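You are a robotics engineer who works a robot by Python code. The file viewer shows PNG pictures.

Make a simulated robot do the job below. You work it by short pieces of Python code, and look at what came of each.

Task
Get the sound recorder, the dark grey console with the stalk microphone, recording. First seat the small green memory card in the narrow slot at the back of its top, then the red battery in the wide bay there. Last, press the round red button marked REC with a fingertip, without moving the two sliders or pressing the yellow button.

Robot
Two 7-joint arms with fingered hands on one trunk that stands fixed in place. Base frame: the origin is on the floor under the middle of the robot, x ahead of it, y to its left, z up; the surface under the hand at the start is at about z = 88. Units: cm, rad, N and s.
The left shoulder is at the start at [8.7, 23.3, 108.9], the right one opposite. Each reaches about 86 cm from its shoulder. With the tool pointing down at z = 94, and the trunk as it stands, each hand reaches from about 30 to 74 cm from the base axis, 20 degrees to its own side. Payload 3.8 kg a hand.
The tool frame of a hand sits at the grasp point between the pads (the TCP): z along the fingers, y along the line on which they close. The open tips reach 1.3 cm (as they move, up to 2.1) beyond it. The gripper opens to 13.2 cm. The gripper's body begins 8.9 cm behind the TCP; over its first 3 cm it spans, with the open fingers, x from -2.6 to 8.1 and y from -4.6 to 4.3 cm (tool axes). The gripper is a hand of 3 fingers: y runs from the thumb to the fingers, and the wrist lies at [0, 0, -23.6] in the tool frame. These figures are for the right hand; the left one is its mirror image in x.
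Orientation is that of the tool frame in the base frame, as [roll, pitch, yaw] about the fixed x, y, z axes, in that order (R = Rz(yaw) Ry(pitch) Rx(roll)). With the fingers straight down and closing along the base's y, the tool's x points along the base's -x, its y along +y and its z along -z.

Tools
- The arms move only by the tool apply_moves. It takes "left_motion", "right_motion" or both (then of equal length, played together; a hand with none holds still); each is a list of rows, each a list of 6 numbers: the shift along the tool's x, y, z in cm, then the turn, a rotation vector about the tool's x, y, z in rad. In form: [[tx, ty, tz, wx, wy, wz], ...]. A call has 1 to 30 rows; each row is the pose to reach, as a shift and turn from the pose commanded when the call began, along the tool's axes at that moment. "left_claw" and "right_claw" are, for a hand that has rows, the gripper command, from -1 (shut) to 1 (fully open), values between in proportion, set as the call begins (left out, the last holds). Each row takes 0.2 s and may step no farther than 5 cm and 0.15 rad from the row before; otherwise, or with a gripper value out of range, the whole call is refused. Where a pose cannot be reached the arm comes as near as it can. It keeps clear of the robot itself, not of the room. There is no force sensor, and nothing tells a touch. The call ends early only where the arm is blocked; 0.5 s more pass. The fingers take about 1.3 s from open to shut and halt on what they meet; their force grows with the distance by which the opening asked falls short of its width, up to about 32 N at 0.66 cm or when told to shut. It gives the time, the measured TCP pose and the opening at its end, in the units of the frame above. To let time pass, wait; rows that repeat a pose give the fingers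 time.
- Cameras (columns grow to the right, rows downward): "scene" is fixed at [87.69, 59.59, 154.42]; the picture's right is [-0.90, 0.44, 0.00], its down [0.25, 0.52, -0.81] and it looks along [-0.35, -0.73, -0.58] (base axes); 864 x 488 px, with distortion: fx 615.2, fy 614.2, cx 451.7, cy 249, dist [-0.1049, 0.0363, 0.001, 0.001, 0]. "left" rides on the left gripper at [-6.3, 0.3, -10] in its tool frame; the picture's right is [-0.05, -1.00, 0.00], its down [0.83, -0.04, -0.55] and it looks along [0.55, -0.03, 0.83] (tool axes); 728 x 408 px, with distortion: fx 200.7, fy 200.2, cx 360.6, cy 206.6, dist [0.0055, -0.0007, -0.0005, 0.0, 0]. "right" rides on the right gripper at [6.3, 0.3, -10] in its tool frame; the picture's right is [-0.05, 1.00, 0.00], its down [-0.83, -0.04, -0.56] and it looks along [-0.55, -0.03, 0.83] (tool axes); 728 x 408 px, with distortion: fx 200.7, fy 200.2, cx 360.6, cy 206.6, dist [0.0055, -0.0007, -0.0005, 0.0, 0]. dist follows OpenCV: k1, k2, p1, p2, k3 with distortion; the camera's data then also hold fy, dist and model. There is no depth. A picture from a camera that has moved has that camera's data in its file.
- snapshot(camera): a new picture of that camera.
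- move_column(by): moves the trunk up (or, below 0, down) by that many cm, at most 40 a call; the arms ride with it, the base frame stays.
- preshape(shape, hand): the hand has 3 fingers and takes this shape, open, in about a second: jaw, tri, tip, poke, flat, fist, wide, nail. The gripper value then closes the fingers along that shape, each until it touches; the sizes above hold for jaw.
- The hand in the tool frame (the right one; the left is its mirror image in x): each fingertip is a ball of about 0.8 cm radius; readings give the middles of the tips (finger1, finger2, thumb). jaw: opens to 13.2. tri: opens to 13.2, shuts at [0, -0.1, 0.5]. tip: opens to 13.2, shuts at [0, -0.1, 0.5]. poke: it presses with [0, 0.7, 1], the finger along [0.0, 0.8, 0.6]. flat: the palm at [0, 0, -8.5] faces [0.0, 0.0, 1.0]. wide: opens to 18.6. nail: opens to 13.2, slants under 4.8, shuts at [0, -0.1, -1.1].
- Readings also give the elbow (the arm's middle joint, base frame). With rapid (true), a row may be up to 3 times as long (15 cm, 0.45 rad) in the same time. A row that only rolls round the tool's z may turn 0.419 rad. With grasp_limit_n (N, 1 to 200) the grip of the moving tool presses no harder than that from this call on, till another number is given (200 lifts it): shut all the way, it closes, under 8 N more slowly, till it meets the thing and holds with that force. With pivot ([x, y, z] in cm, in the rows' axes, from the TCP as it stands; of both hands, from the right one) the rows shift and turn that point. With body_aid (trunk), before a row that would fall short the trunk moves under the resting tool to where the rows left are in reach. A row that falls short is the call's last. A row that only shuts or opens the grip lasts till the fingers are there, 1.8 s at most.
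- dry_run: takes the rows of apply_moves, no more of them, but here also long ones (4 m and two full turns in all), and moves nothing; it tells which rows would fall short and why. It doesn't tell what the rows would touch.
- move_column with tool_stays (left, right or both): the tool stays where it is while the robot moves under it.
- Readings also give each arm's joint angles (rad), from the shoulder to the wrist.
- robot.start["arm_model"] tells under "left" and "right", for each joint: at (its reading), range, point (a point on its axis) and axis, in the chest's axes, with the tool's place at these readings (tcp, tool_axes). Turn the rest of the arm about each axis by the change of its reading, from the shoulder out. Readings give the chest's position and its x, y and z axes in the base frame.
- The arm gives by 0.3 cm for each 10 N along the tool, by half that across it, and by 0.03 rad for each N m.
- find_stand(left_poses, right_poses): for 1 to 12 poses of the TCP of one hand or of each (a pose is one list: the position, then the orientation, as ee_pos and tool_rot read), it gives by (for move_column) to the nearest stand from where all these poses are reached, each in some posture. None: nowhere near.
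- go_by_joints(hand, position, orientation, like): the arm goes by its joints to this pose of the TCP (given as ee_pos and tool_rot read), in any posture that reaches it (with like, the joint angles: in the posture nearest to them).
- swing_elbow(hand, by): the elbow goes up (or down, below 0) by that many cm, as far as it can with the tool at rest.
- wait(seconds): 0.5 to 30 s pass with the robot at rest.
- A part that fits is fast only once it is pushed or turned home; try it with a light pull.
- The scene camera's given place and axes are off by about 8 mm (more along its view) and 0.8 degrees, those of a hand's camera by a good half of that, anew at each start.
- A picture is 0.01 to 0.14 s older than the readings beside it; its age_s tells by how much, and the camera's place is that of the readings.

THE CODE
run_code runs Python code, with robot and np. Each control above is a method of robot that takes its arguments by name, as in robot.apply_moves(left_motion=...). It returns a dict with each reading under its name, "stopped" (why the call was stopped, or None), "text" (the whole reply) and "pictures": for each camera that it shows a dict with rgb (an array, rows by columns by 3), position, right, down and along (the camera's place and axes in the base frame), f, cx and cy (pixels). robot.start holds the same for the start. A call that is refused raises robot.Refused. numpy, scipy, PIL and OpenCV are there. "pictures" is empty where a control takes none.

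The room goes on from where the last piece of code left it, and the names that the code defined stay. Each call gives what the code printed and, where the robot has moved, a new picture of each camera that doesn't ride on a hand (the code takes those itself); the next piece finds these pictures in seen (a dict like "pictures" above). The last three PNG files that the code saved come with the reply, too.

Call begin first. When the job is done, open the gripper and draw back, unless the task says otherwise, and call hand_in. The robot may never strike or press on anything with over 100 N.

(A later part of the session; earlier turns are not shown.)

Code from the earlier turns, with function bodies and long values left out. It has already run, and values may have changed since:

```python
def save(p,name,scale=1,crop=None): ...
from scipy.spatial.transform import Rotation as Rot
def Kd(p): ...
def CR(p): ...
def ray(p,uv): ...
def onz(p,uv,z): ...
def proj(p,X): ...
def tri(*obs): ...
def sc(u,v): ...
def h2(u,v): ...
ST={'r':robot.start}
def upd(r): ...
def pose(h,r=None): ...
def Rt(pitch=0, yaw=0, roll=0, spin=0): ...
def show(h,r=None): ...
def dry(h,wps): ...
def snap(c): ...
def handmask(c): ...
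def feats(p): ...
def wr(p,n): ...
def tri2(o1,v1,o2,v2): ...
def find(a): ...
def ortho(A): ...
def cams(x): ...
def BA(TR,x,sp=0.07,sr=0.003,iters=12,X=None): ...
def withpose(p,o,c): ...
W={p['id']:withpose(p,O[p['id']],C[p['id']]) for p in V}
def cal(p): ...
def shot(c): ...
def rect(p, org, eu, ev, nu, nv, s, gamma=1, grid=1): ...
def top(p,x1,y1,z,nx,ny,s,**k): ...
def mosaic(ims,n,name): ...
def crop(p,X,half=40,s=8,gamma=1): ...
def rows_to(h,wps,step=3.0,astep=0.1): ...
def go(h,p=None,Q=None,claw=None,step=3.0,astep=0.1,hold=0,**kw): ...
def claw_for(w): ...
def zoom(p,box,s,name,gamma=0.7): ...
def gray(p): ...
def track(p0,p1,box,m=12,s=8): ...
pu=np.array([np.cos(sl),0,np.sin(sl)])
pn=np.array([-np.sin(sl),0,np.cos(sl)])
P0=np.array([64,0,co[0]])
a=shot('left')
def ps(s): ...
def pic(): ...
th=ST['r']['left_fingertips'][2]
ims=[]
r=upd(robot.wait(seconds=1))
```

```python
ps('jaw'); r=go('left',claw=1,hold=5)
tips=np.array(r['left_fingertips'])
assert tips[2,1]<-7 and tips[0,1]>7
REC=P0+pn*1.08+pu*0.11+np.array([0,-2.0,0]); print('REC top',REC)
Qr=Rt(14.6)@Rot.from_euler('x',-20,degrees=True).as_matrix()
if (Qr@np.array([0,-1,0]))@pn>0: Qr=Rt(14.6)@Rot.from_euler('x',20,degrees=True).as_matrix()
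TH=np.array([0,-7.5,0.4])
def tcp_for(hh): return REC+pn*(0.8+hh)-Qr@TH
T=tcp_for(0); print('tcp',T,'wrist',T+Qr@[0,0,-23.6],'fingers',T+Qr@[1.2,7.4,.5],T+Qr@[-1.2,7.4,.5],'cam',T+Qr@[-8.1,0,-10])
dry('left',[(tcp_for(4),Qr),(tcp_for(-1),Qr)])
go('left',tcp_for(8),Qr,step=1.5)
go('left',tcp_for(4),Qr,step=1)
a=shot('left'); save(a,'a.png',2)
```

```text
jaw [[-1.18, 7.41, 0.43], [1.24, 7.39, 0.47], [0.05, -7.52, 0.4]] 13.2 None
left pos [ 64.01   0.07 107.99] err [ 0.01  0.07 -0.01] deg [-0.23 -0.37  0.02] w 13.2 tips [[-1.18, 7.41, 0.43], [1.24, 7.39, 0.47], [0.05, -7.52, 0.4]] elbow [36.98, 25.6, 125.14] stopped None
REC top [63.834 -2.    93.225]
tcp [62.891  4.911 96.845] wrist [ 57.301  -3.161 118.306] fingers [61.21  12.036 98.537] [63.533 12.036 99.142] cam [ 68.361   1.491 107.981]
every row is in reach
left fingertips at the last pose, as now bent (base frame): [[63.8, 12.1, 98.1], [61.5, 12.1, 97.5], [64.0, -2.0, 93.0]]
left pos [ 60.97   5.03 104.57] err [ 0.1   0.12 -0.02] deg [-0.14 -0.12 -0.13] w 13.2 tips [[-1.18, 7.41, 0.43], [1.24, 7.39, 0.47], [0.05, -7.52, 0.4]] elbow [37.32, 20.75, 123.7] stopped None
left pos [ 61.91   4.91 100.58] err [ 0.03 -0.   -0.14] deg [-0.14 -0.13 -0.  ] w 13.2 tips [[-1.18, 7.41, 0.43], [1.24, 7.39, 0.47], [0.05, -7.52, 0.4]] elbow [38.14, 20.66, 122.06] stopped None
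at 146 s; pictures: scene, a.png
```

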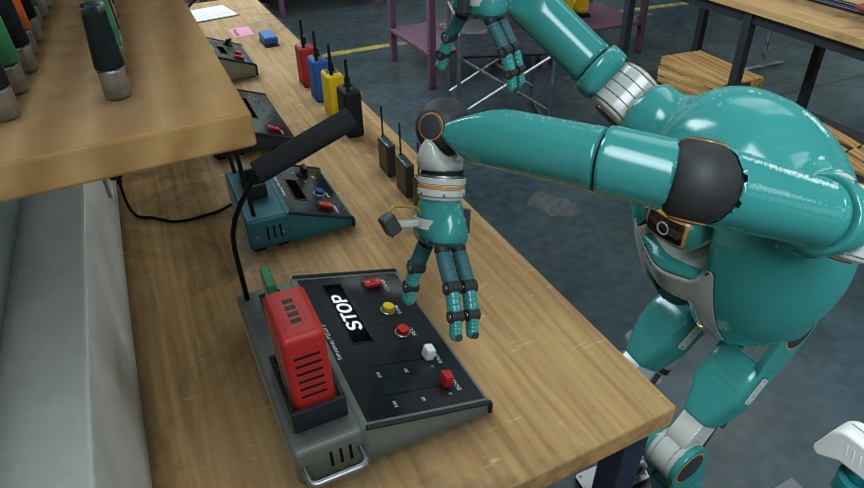

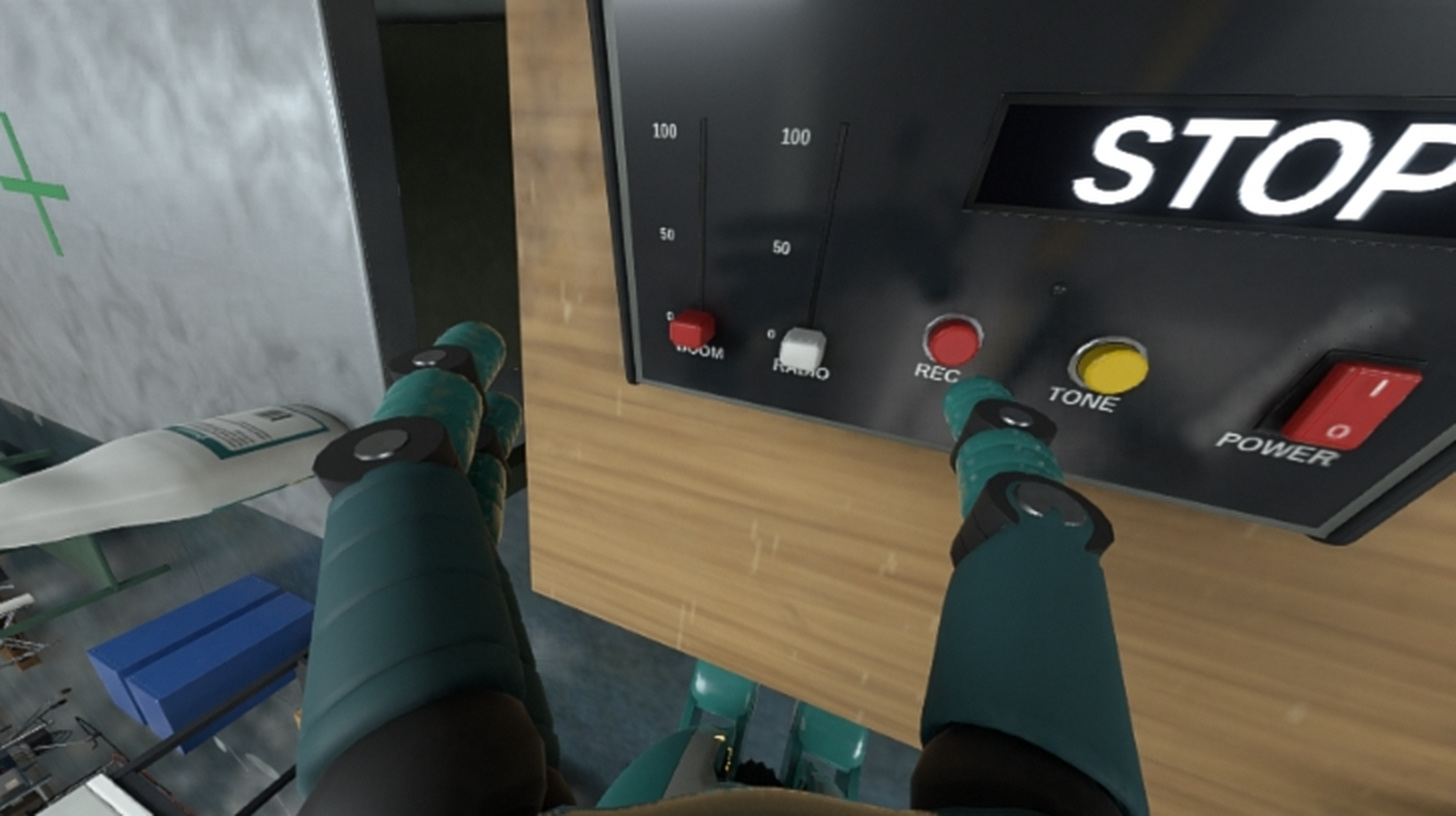

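```python
print('REC px',proj(a,REC)*2)
go('left',tcp_for(0.5),Qr,step=0.7)
a=shot('left'); s=shot('scene'); zoom(a,(380,120,620,280),5,'a.png',0.8); zoom(s,(360,270,490,400),7,'b.png',0.8)
```

```text
REC px [[951.341 349.569]]
left pos [62.69  4.94 97.39] err [-0.07  0.03  0.06] deg [-0.3  -0.24 -0.17] w 13.2 tips [[-1.18, 7.41, 0.43], [1.24, 7.39, 0.47], [0.05, -7.52, 0.4]] elbow [38.61, 20.39, 120.92] stopped None
at 147 s; pictures: scene, a.png, b.png
```

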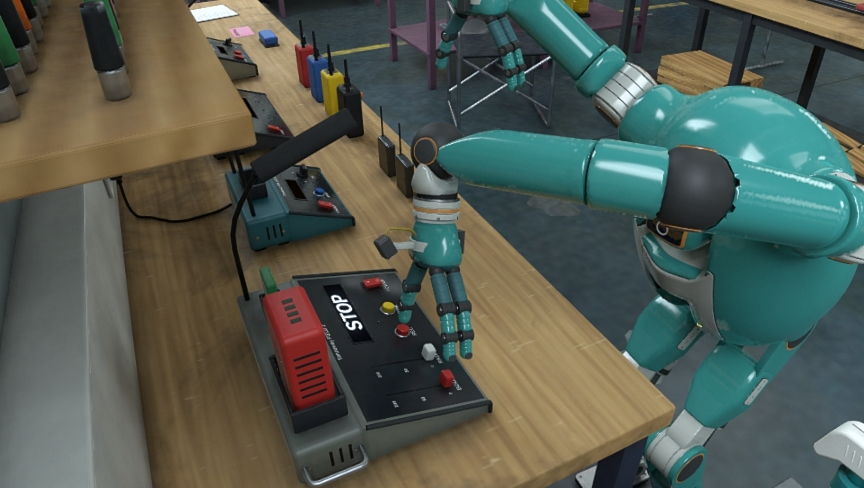

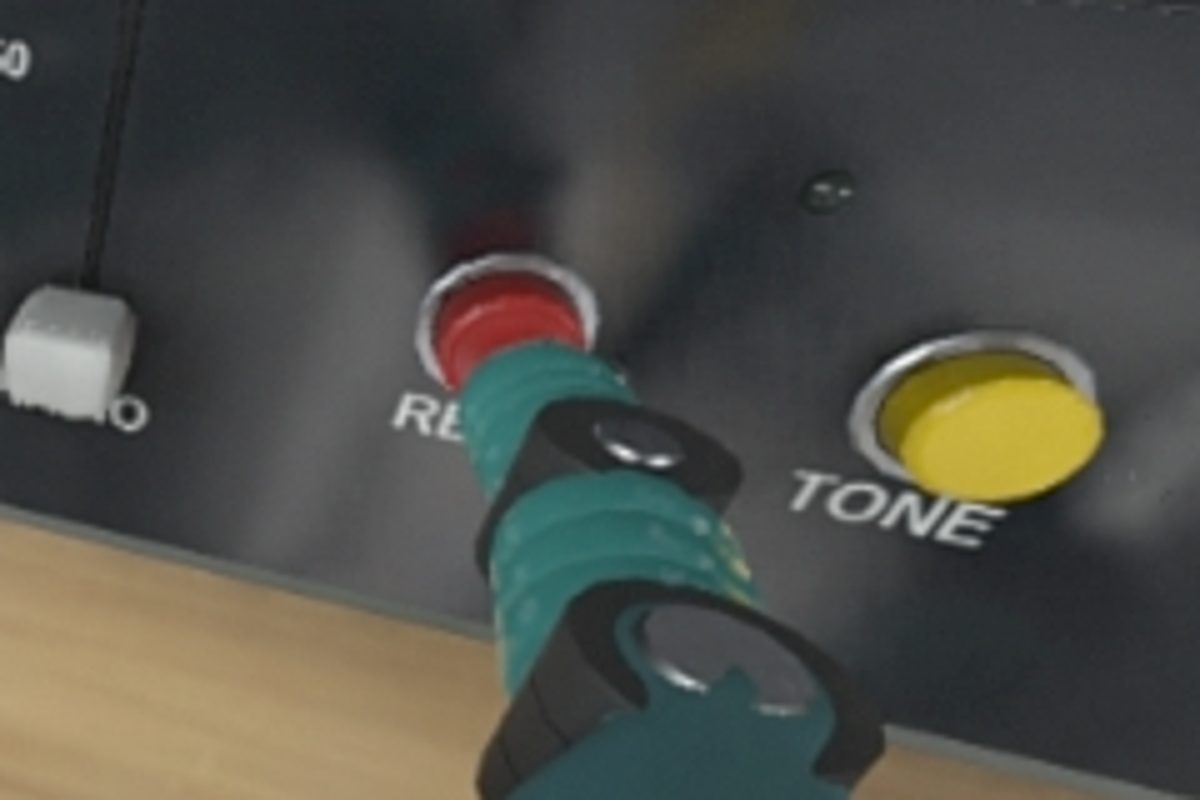

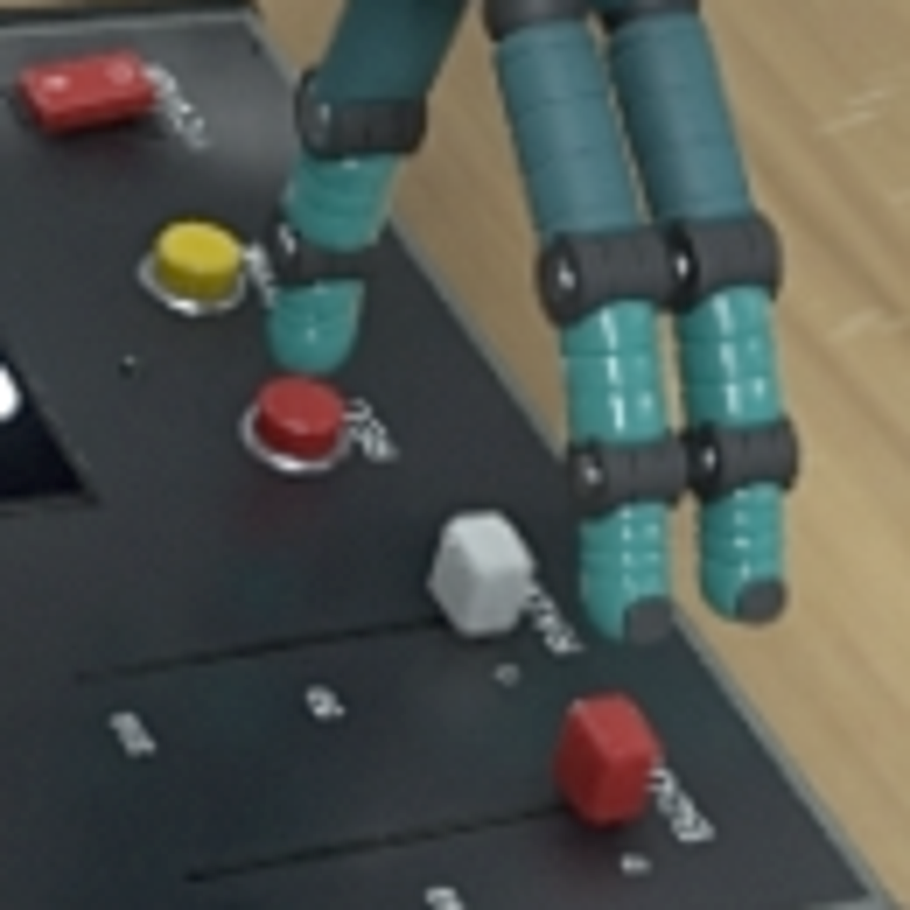

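```python
REC=REC+pu*0.15+np.array([0,0.1,0])
s0=s; box=(325,285,372,343)
def dchg(s): return float(np.abs(np.asarray(s['rgb'],float)-np.asarray(s0['rgb'],float))[box[1]:box[3],box[0]:box[2]].mean())
ims=[]
for hh in [0.2,-0.2,-0.45,-0.7]:
    r=go('left',tcp_for(hh),Qr,step=0.2)
    s=shot('scene'); d=dchg(s); print('  display change',d)
    ims.append(crop(s,[67,-4,93],55,5)[0])
    if d>12 or r['stopped']: break
a=shot('left'); save(a,'a.png',2); mosaic(ims,2,'b.png')
```

```text
left pos [63.03  4.9  96.89] err [ 0.04 -0.11 -0.19] deg [-0.19 -0.07 -0.08] w 13.2 tips [[-1.18, 7.41, 0.43], [1.24, 7.39, 0.47], [0.05, -7.52, 0.4]] elbow [38.72, 20.41, 120.79] stopped None
  display change 0.8157251161653216
left pos [63.3   5.09 96.66] err [ 0.21  0.08 -0.03] deg [-0.19 -0.07 -0.08] w 13.2 tips [[-1.18, 7.41, 0.43], [1.24, 7.39, 0.47], [0.05, -7.52, 0.4]] elbow [38.77, 20.33, 120.57] stopped None
  display change 0.814135485448765
left pos [63.24  4.95 96.4 ] err [ 0.09 -0.06 -0.05] deg [-0.41 -0.24 -0.07] w 13.2 tips [[-1.18, 7.41, 0.43], [1.24, 7.39, 0.47], [0.05, -7.52, 0.4]] elbow [38.99, 20.5, 120.27] stopped None
  display change 33.43702616776718
at 150 s; pictures: scene, a.png, b.png
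```

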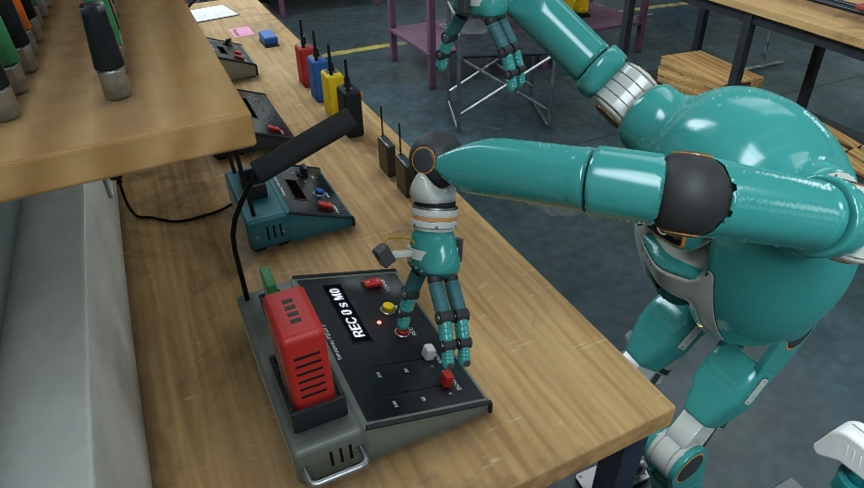

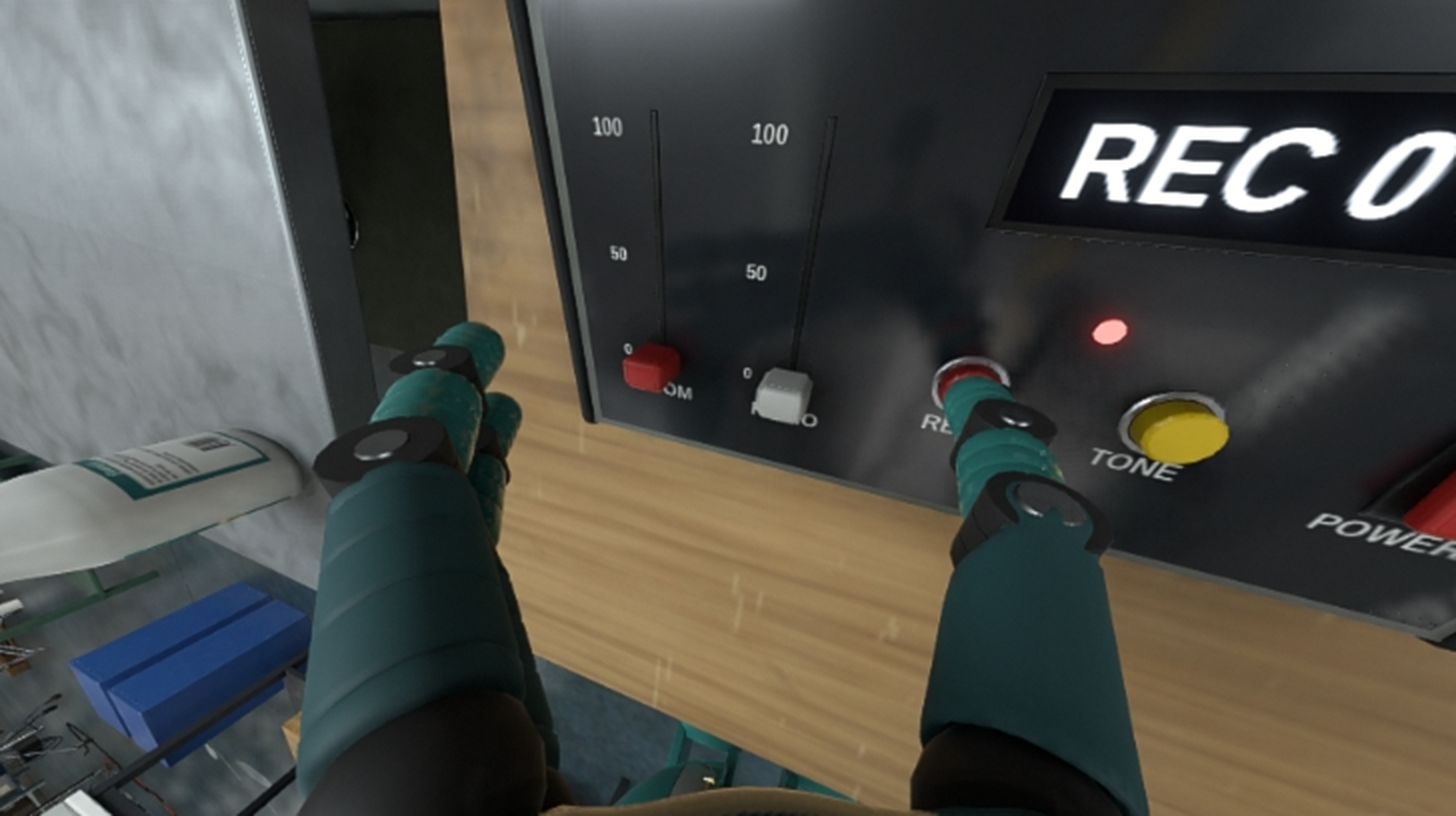

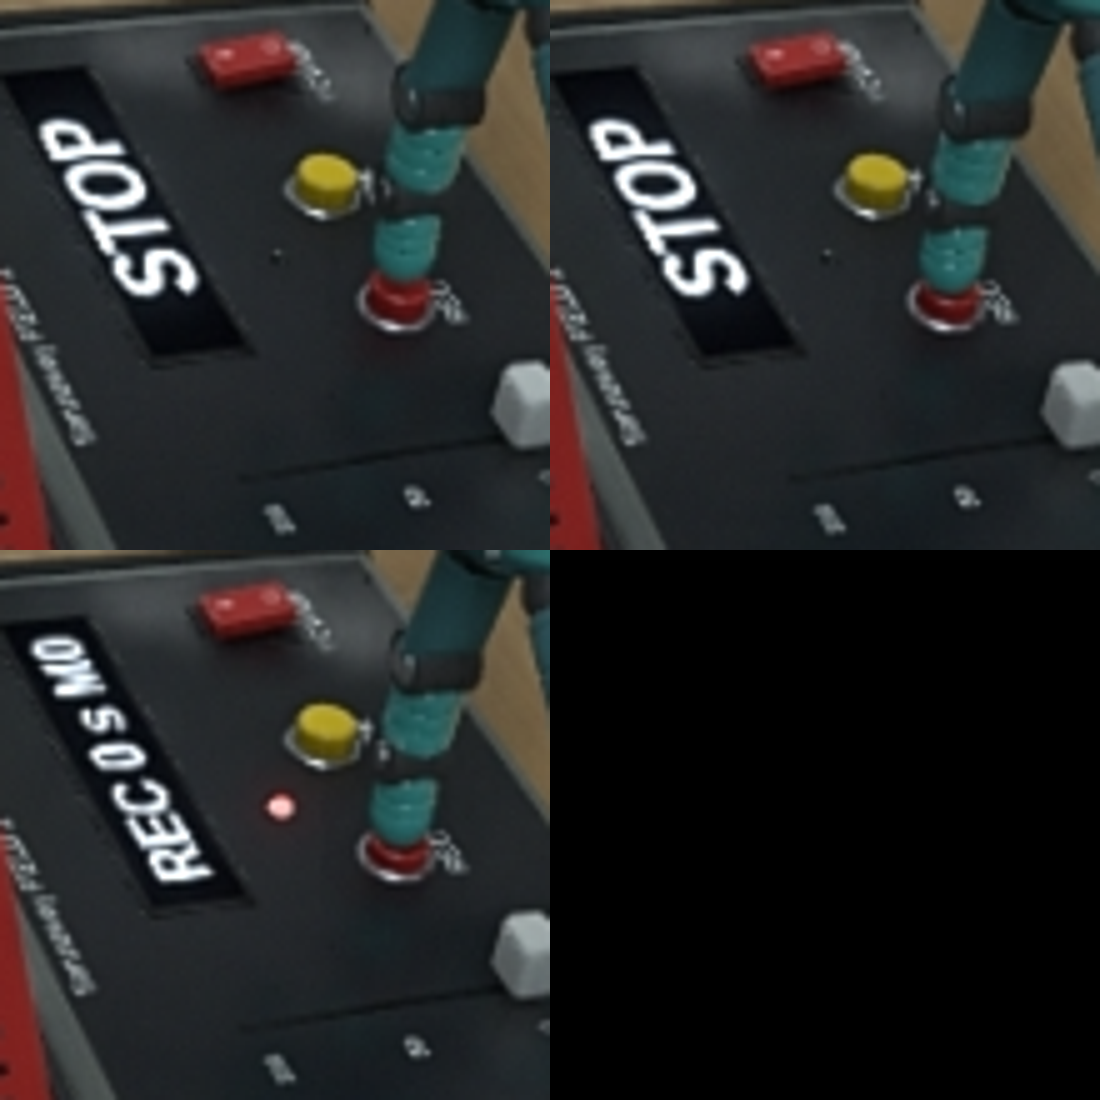

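```python
go('left',tcp_for(6),Qr,step=1.2)
go('left',[60,3,112],Rt(40),step=2)
a=shot('left'); save(a,'a.png',2)
go('left',[47,17,114],Rt(10),step=2.5)
r=upd(robot.wait(seconds=4))
s=shot('scene'); zoom(s,(230,240,500,450),4,'b.png',0.9)
print('white slider',track(W[0],s,(418,340,440,364),5),'red slider',track(W[0],s,(436,366,458,392),5),'power',track(W[0],s,(358,274,388,294),5),'corner',track(W[0],s,(470,390,498,418),5),'mic',track(W[0],s,(325,105,360,140),5))
```

```text
left pos [ 61.6    5.13 102.62] err [ 0.08  0.12 -0.07] deg [-0.3  -0.13 -0.05] w 13.2 tips [[-1.18, 7.41, 0.43], [1.24, 7.39, 0.47], [0.05, -7.52, 0.4]] elbow [37.81, 20.82, 123.36] stopped None
left pos [ 59.96   3.13 111.95] err [-0.04  0.13 -0.05] deg [-0.42 -0.17 -0.15] w 13.2 tips [[-1.18, 7.41, 0.43], [1.24, 7.39, 0.47], [0.05, -7.52, 0.4]] elbow [33.81, 30.82, 128.32] stopped None
left pos [ 46.94  17.05 113.9 ] err [-0.06  0.05 -0.1 ] deg [-0.09 -0.37 -0.22] w 13.2 tips [[-1.18, 7.41, 0.43], [1.24, 7.39, 0.47], [0.05, -7.52, 0.4]] elbow [28.17, 41.71, 127.83] stopped None
white slider (0.0, 0.0, 1.0) red slider (0.0, 0.0, 0.95) power (0.0, 0.0, 1.0) corner (0.0, 0.0, 0.99) mic (0.0, 0.0, 1.0)
at 159 s; pictures: scene, a.png, b.png
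```

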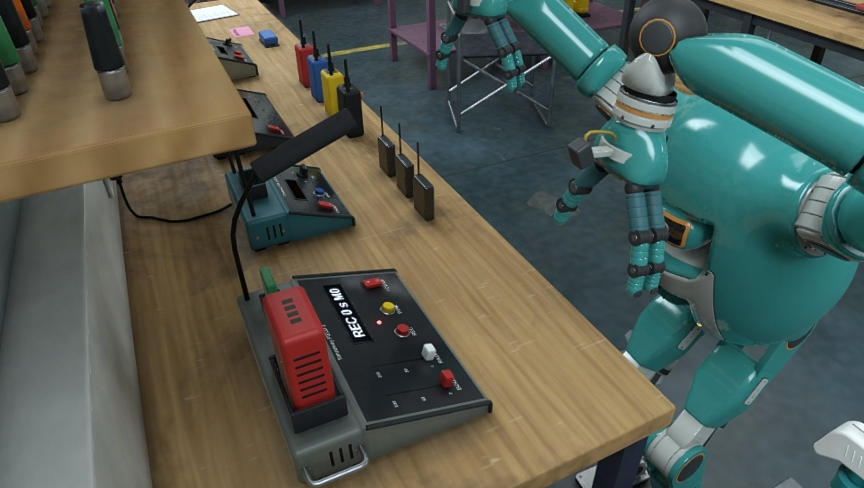

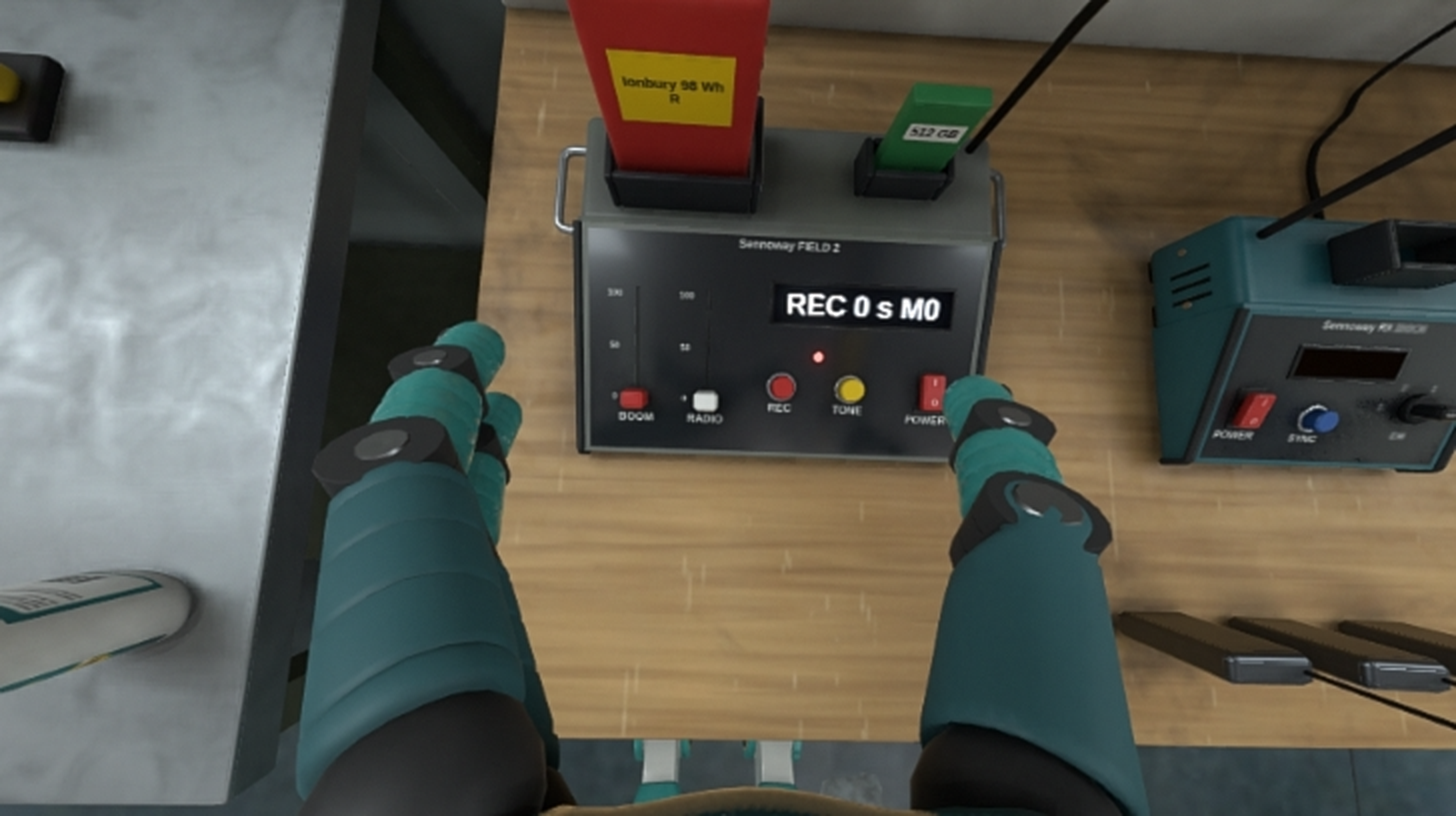

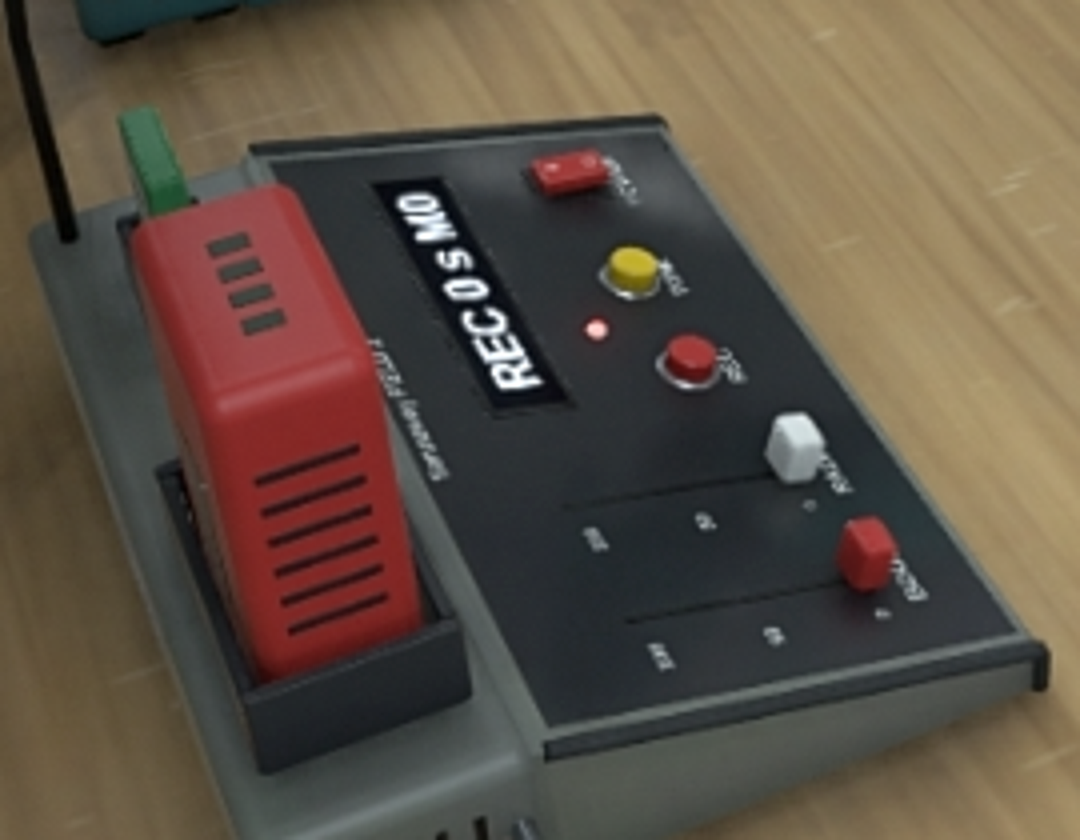

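```python
ims=[]
for i in range(3):
    r=upd(robot.wait(seconds=15)); s=shot('scene')
    ims.append(rect(s,P0+pu*10+np.array([0,1,0]),[0,-1,0],-pu,18,12,26,grid=0))
mosaic(ims,3,'a.png')
```

```text
at 204 s; pictures: scene, a.png
```

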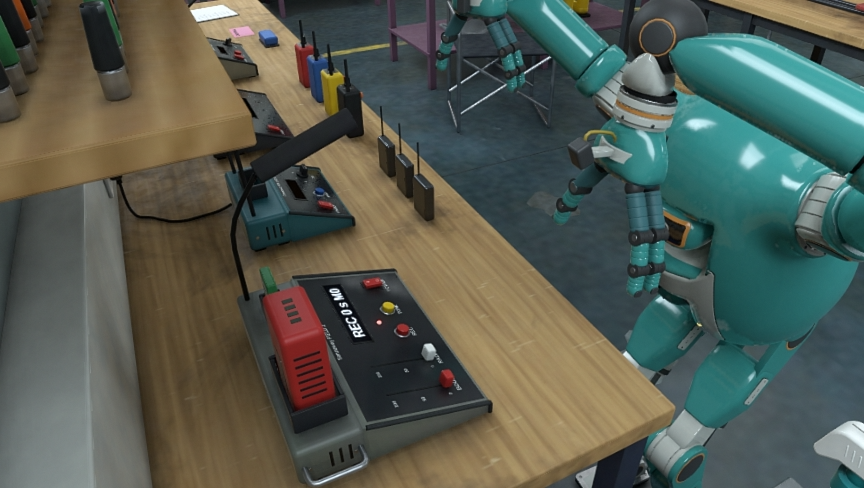

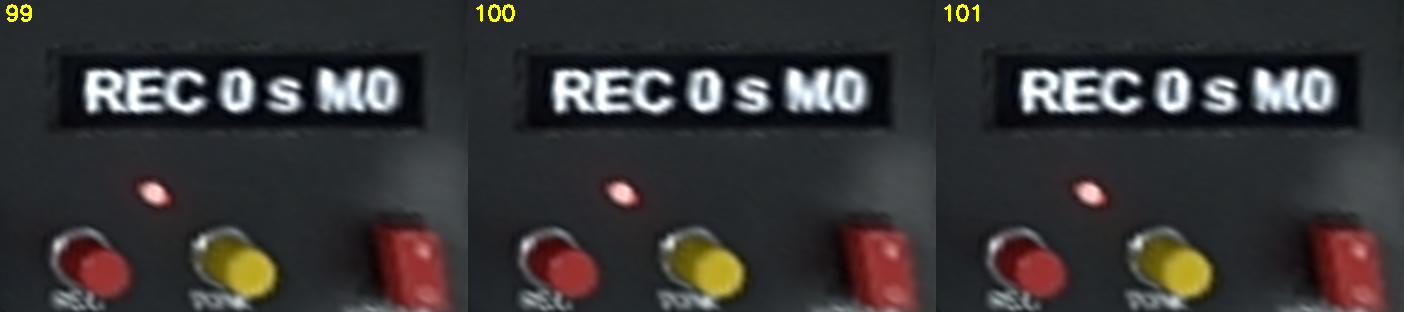

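Request:
hand_in()

```text
Handed in.
```

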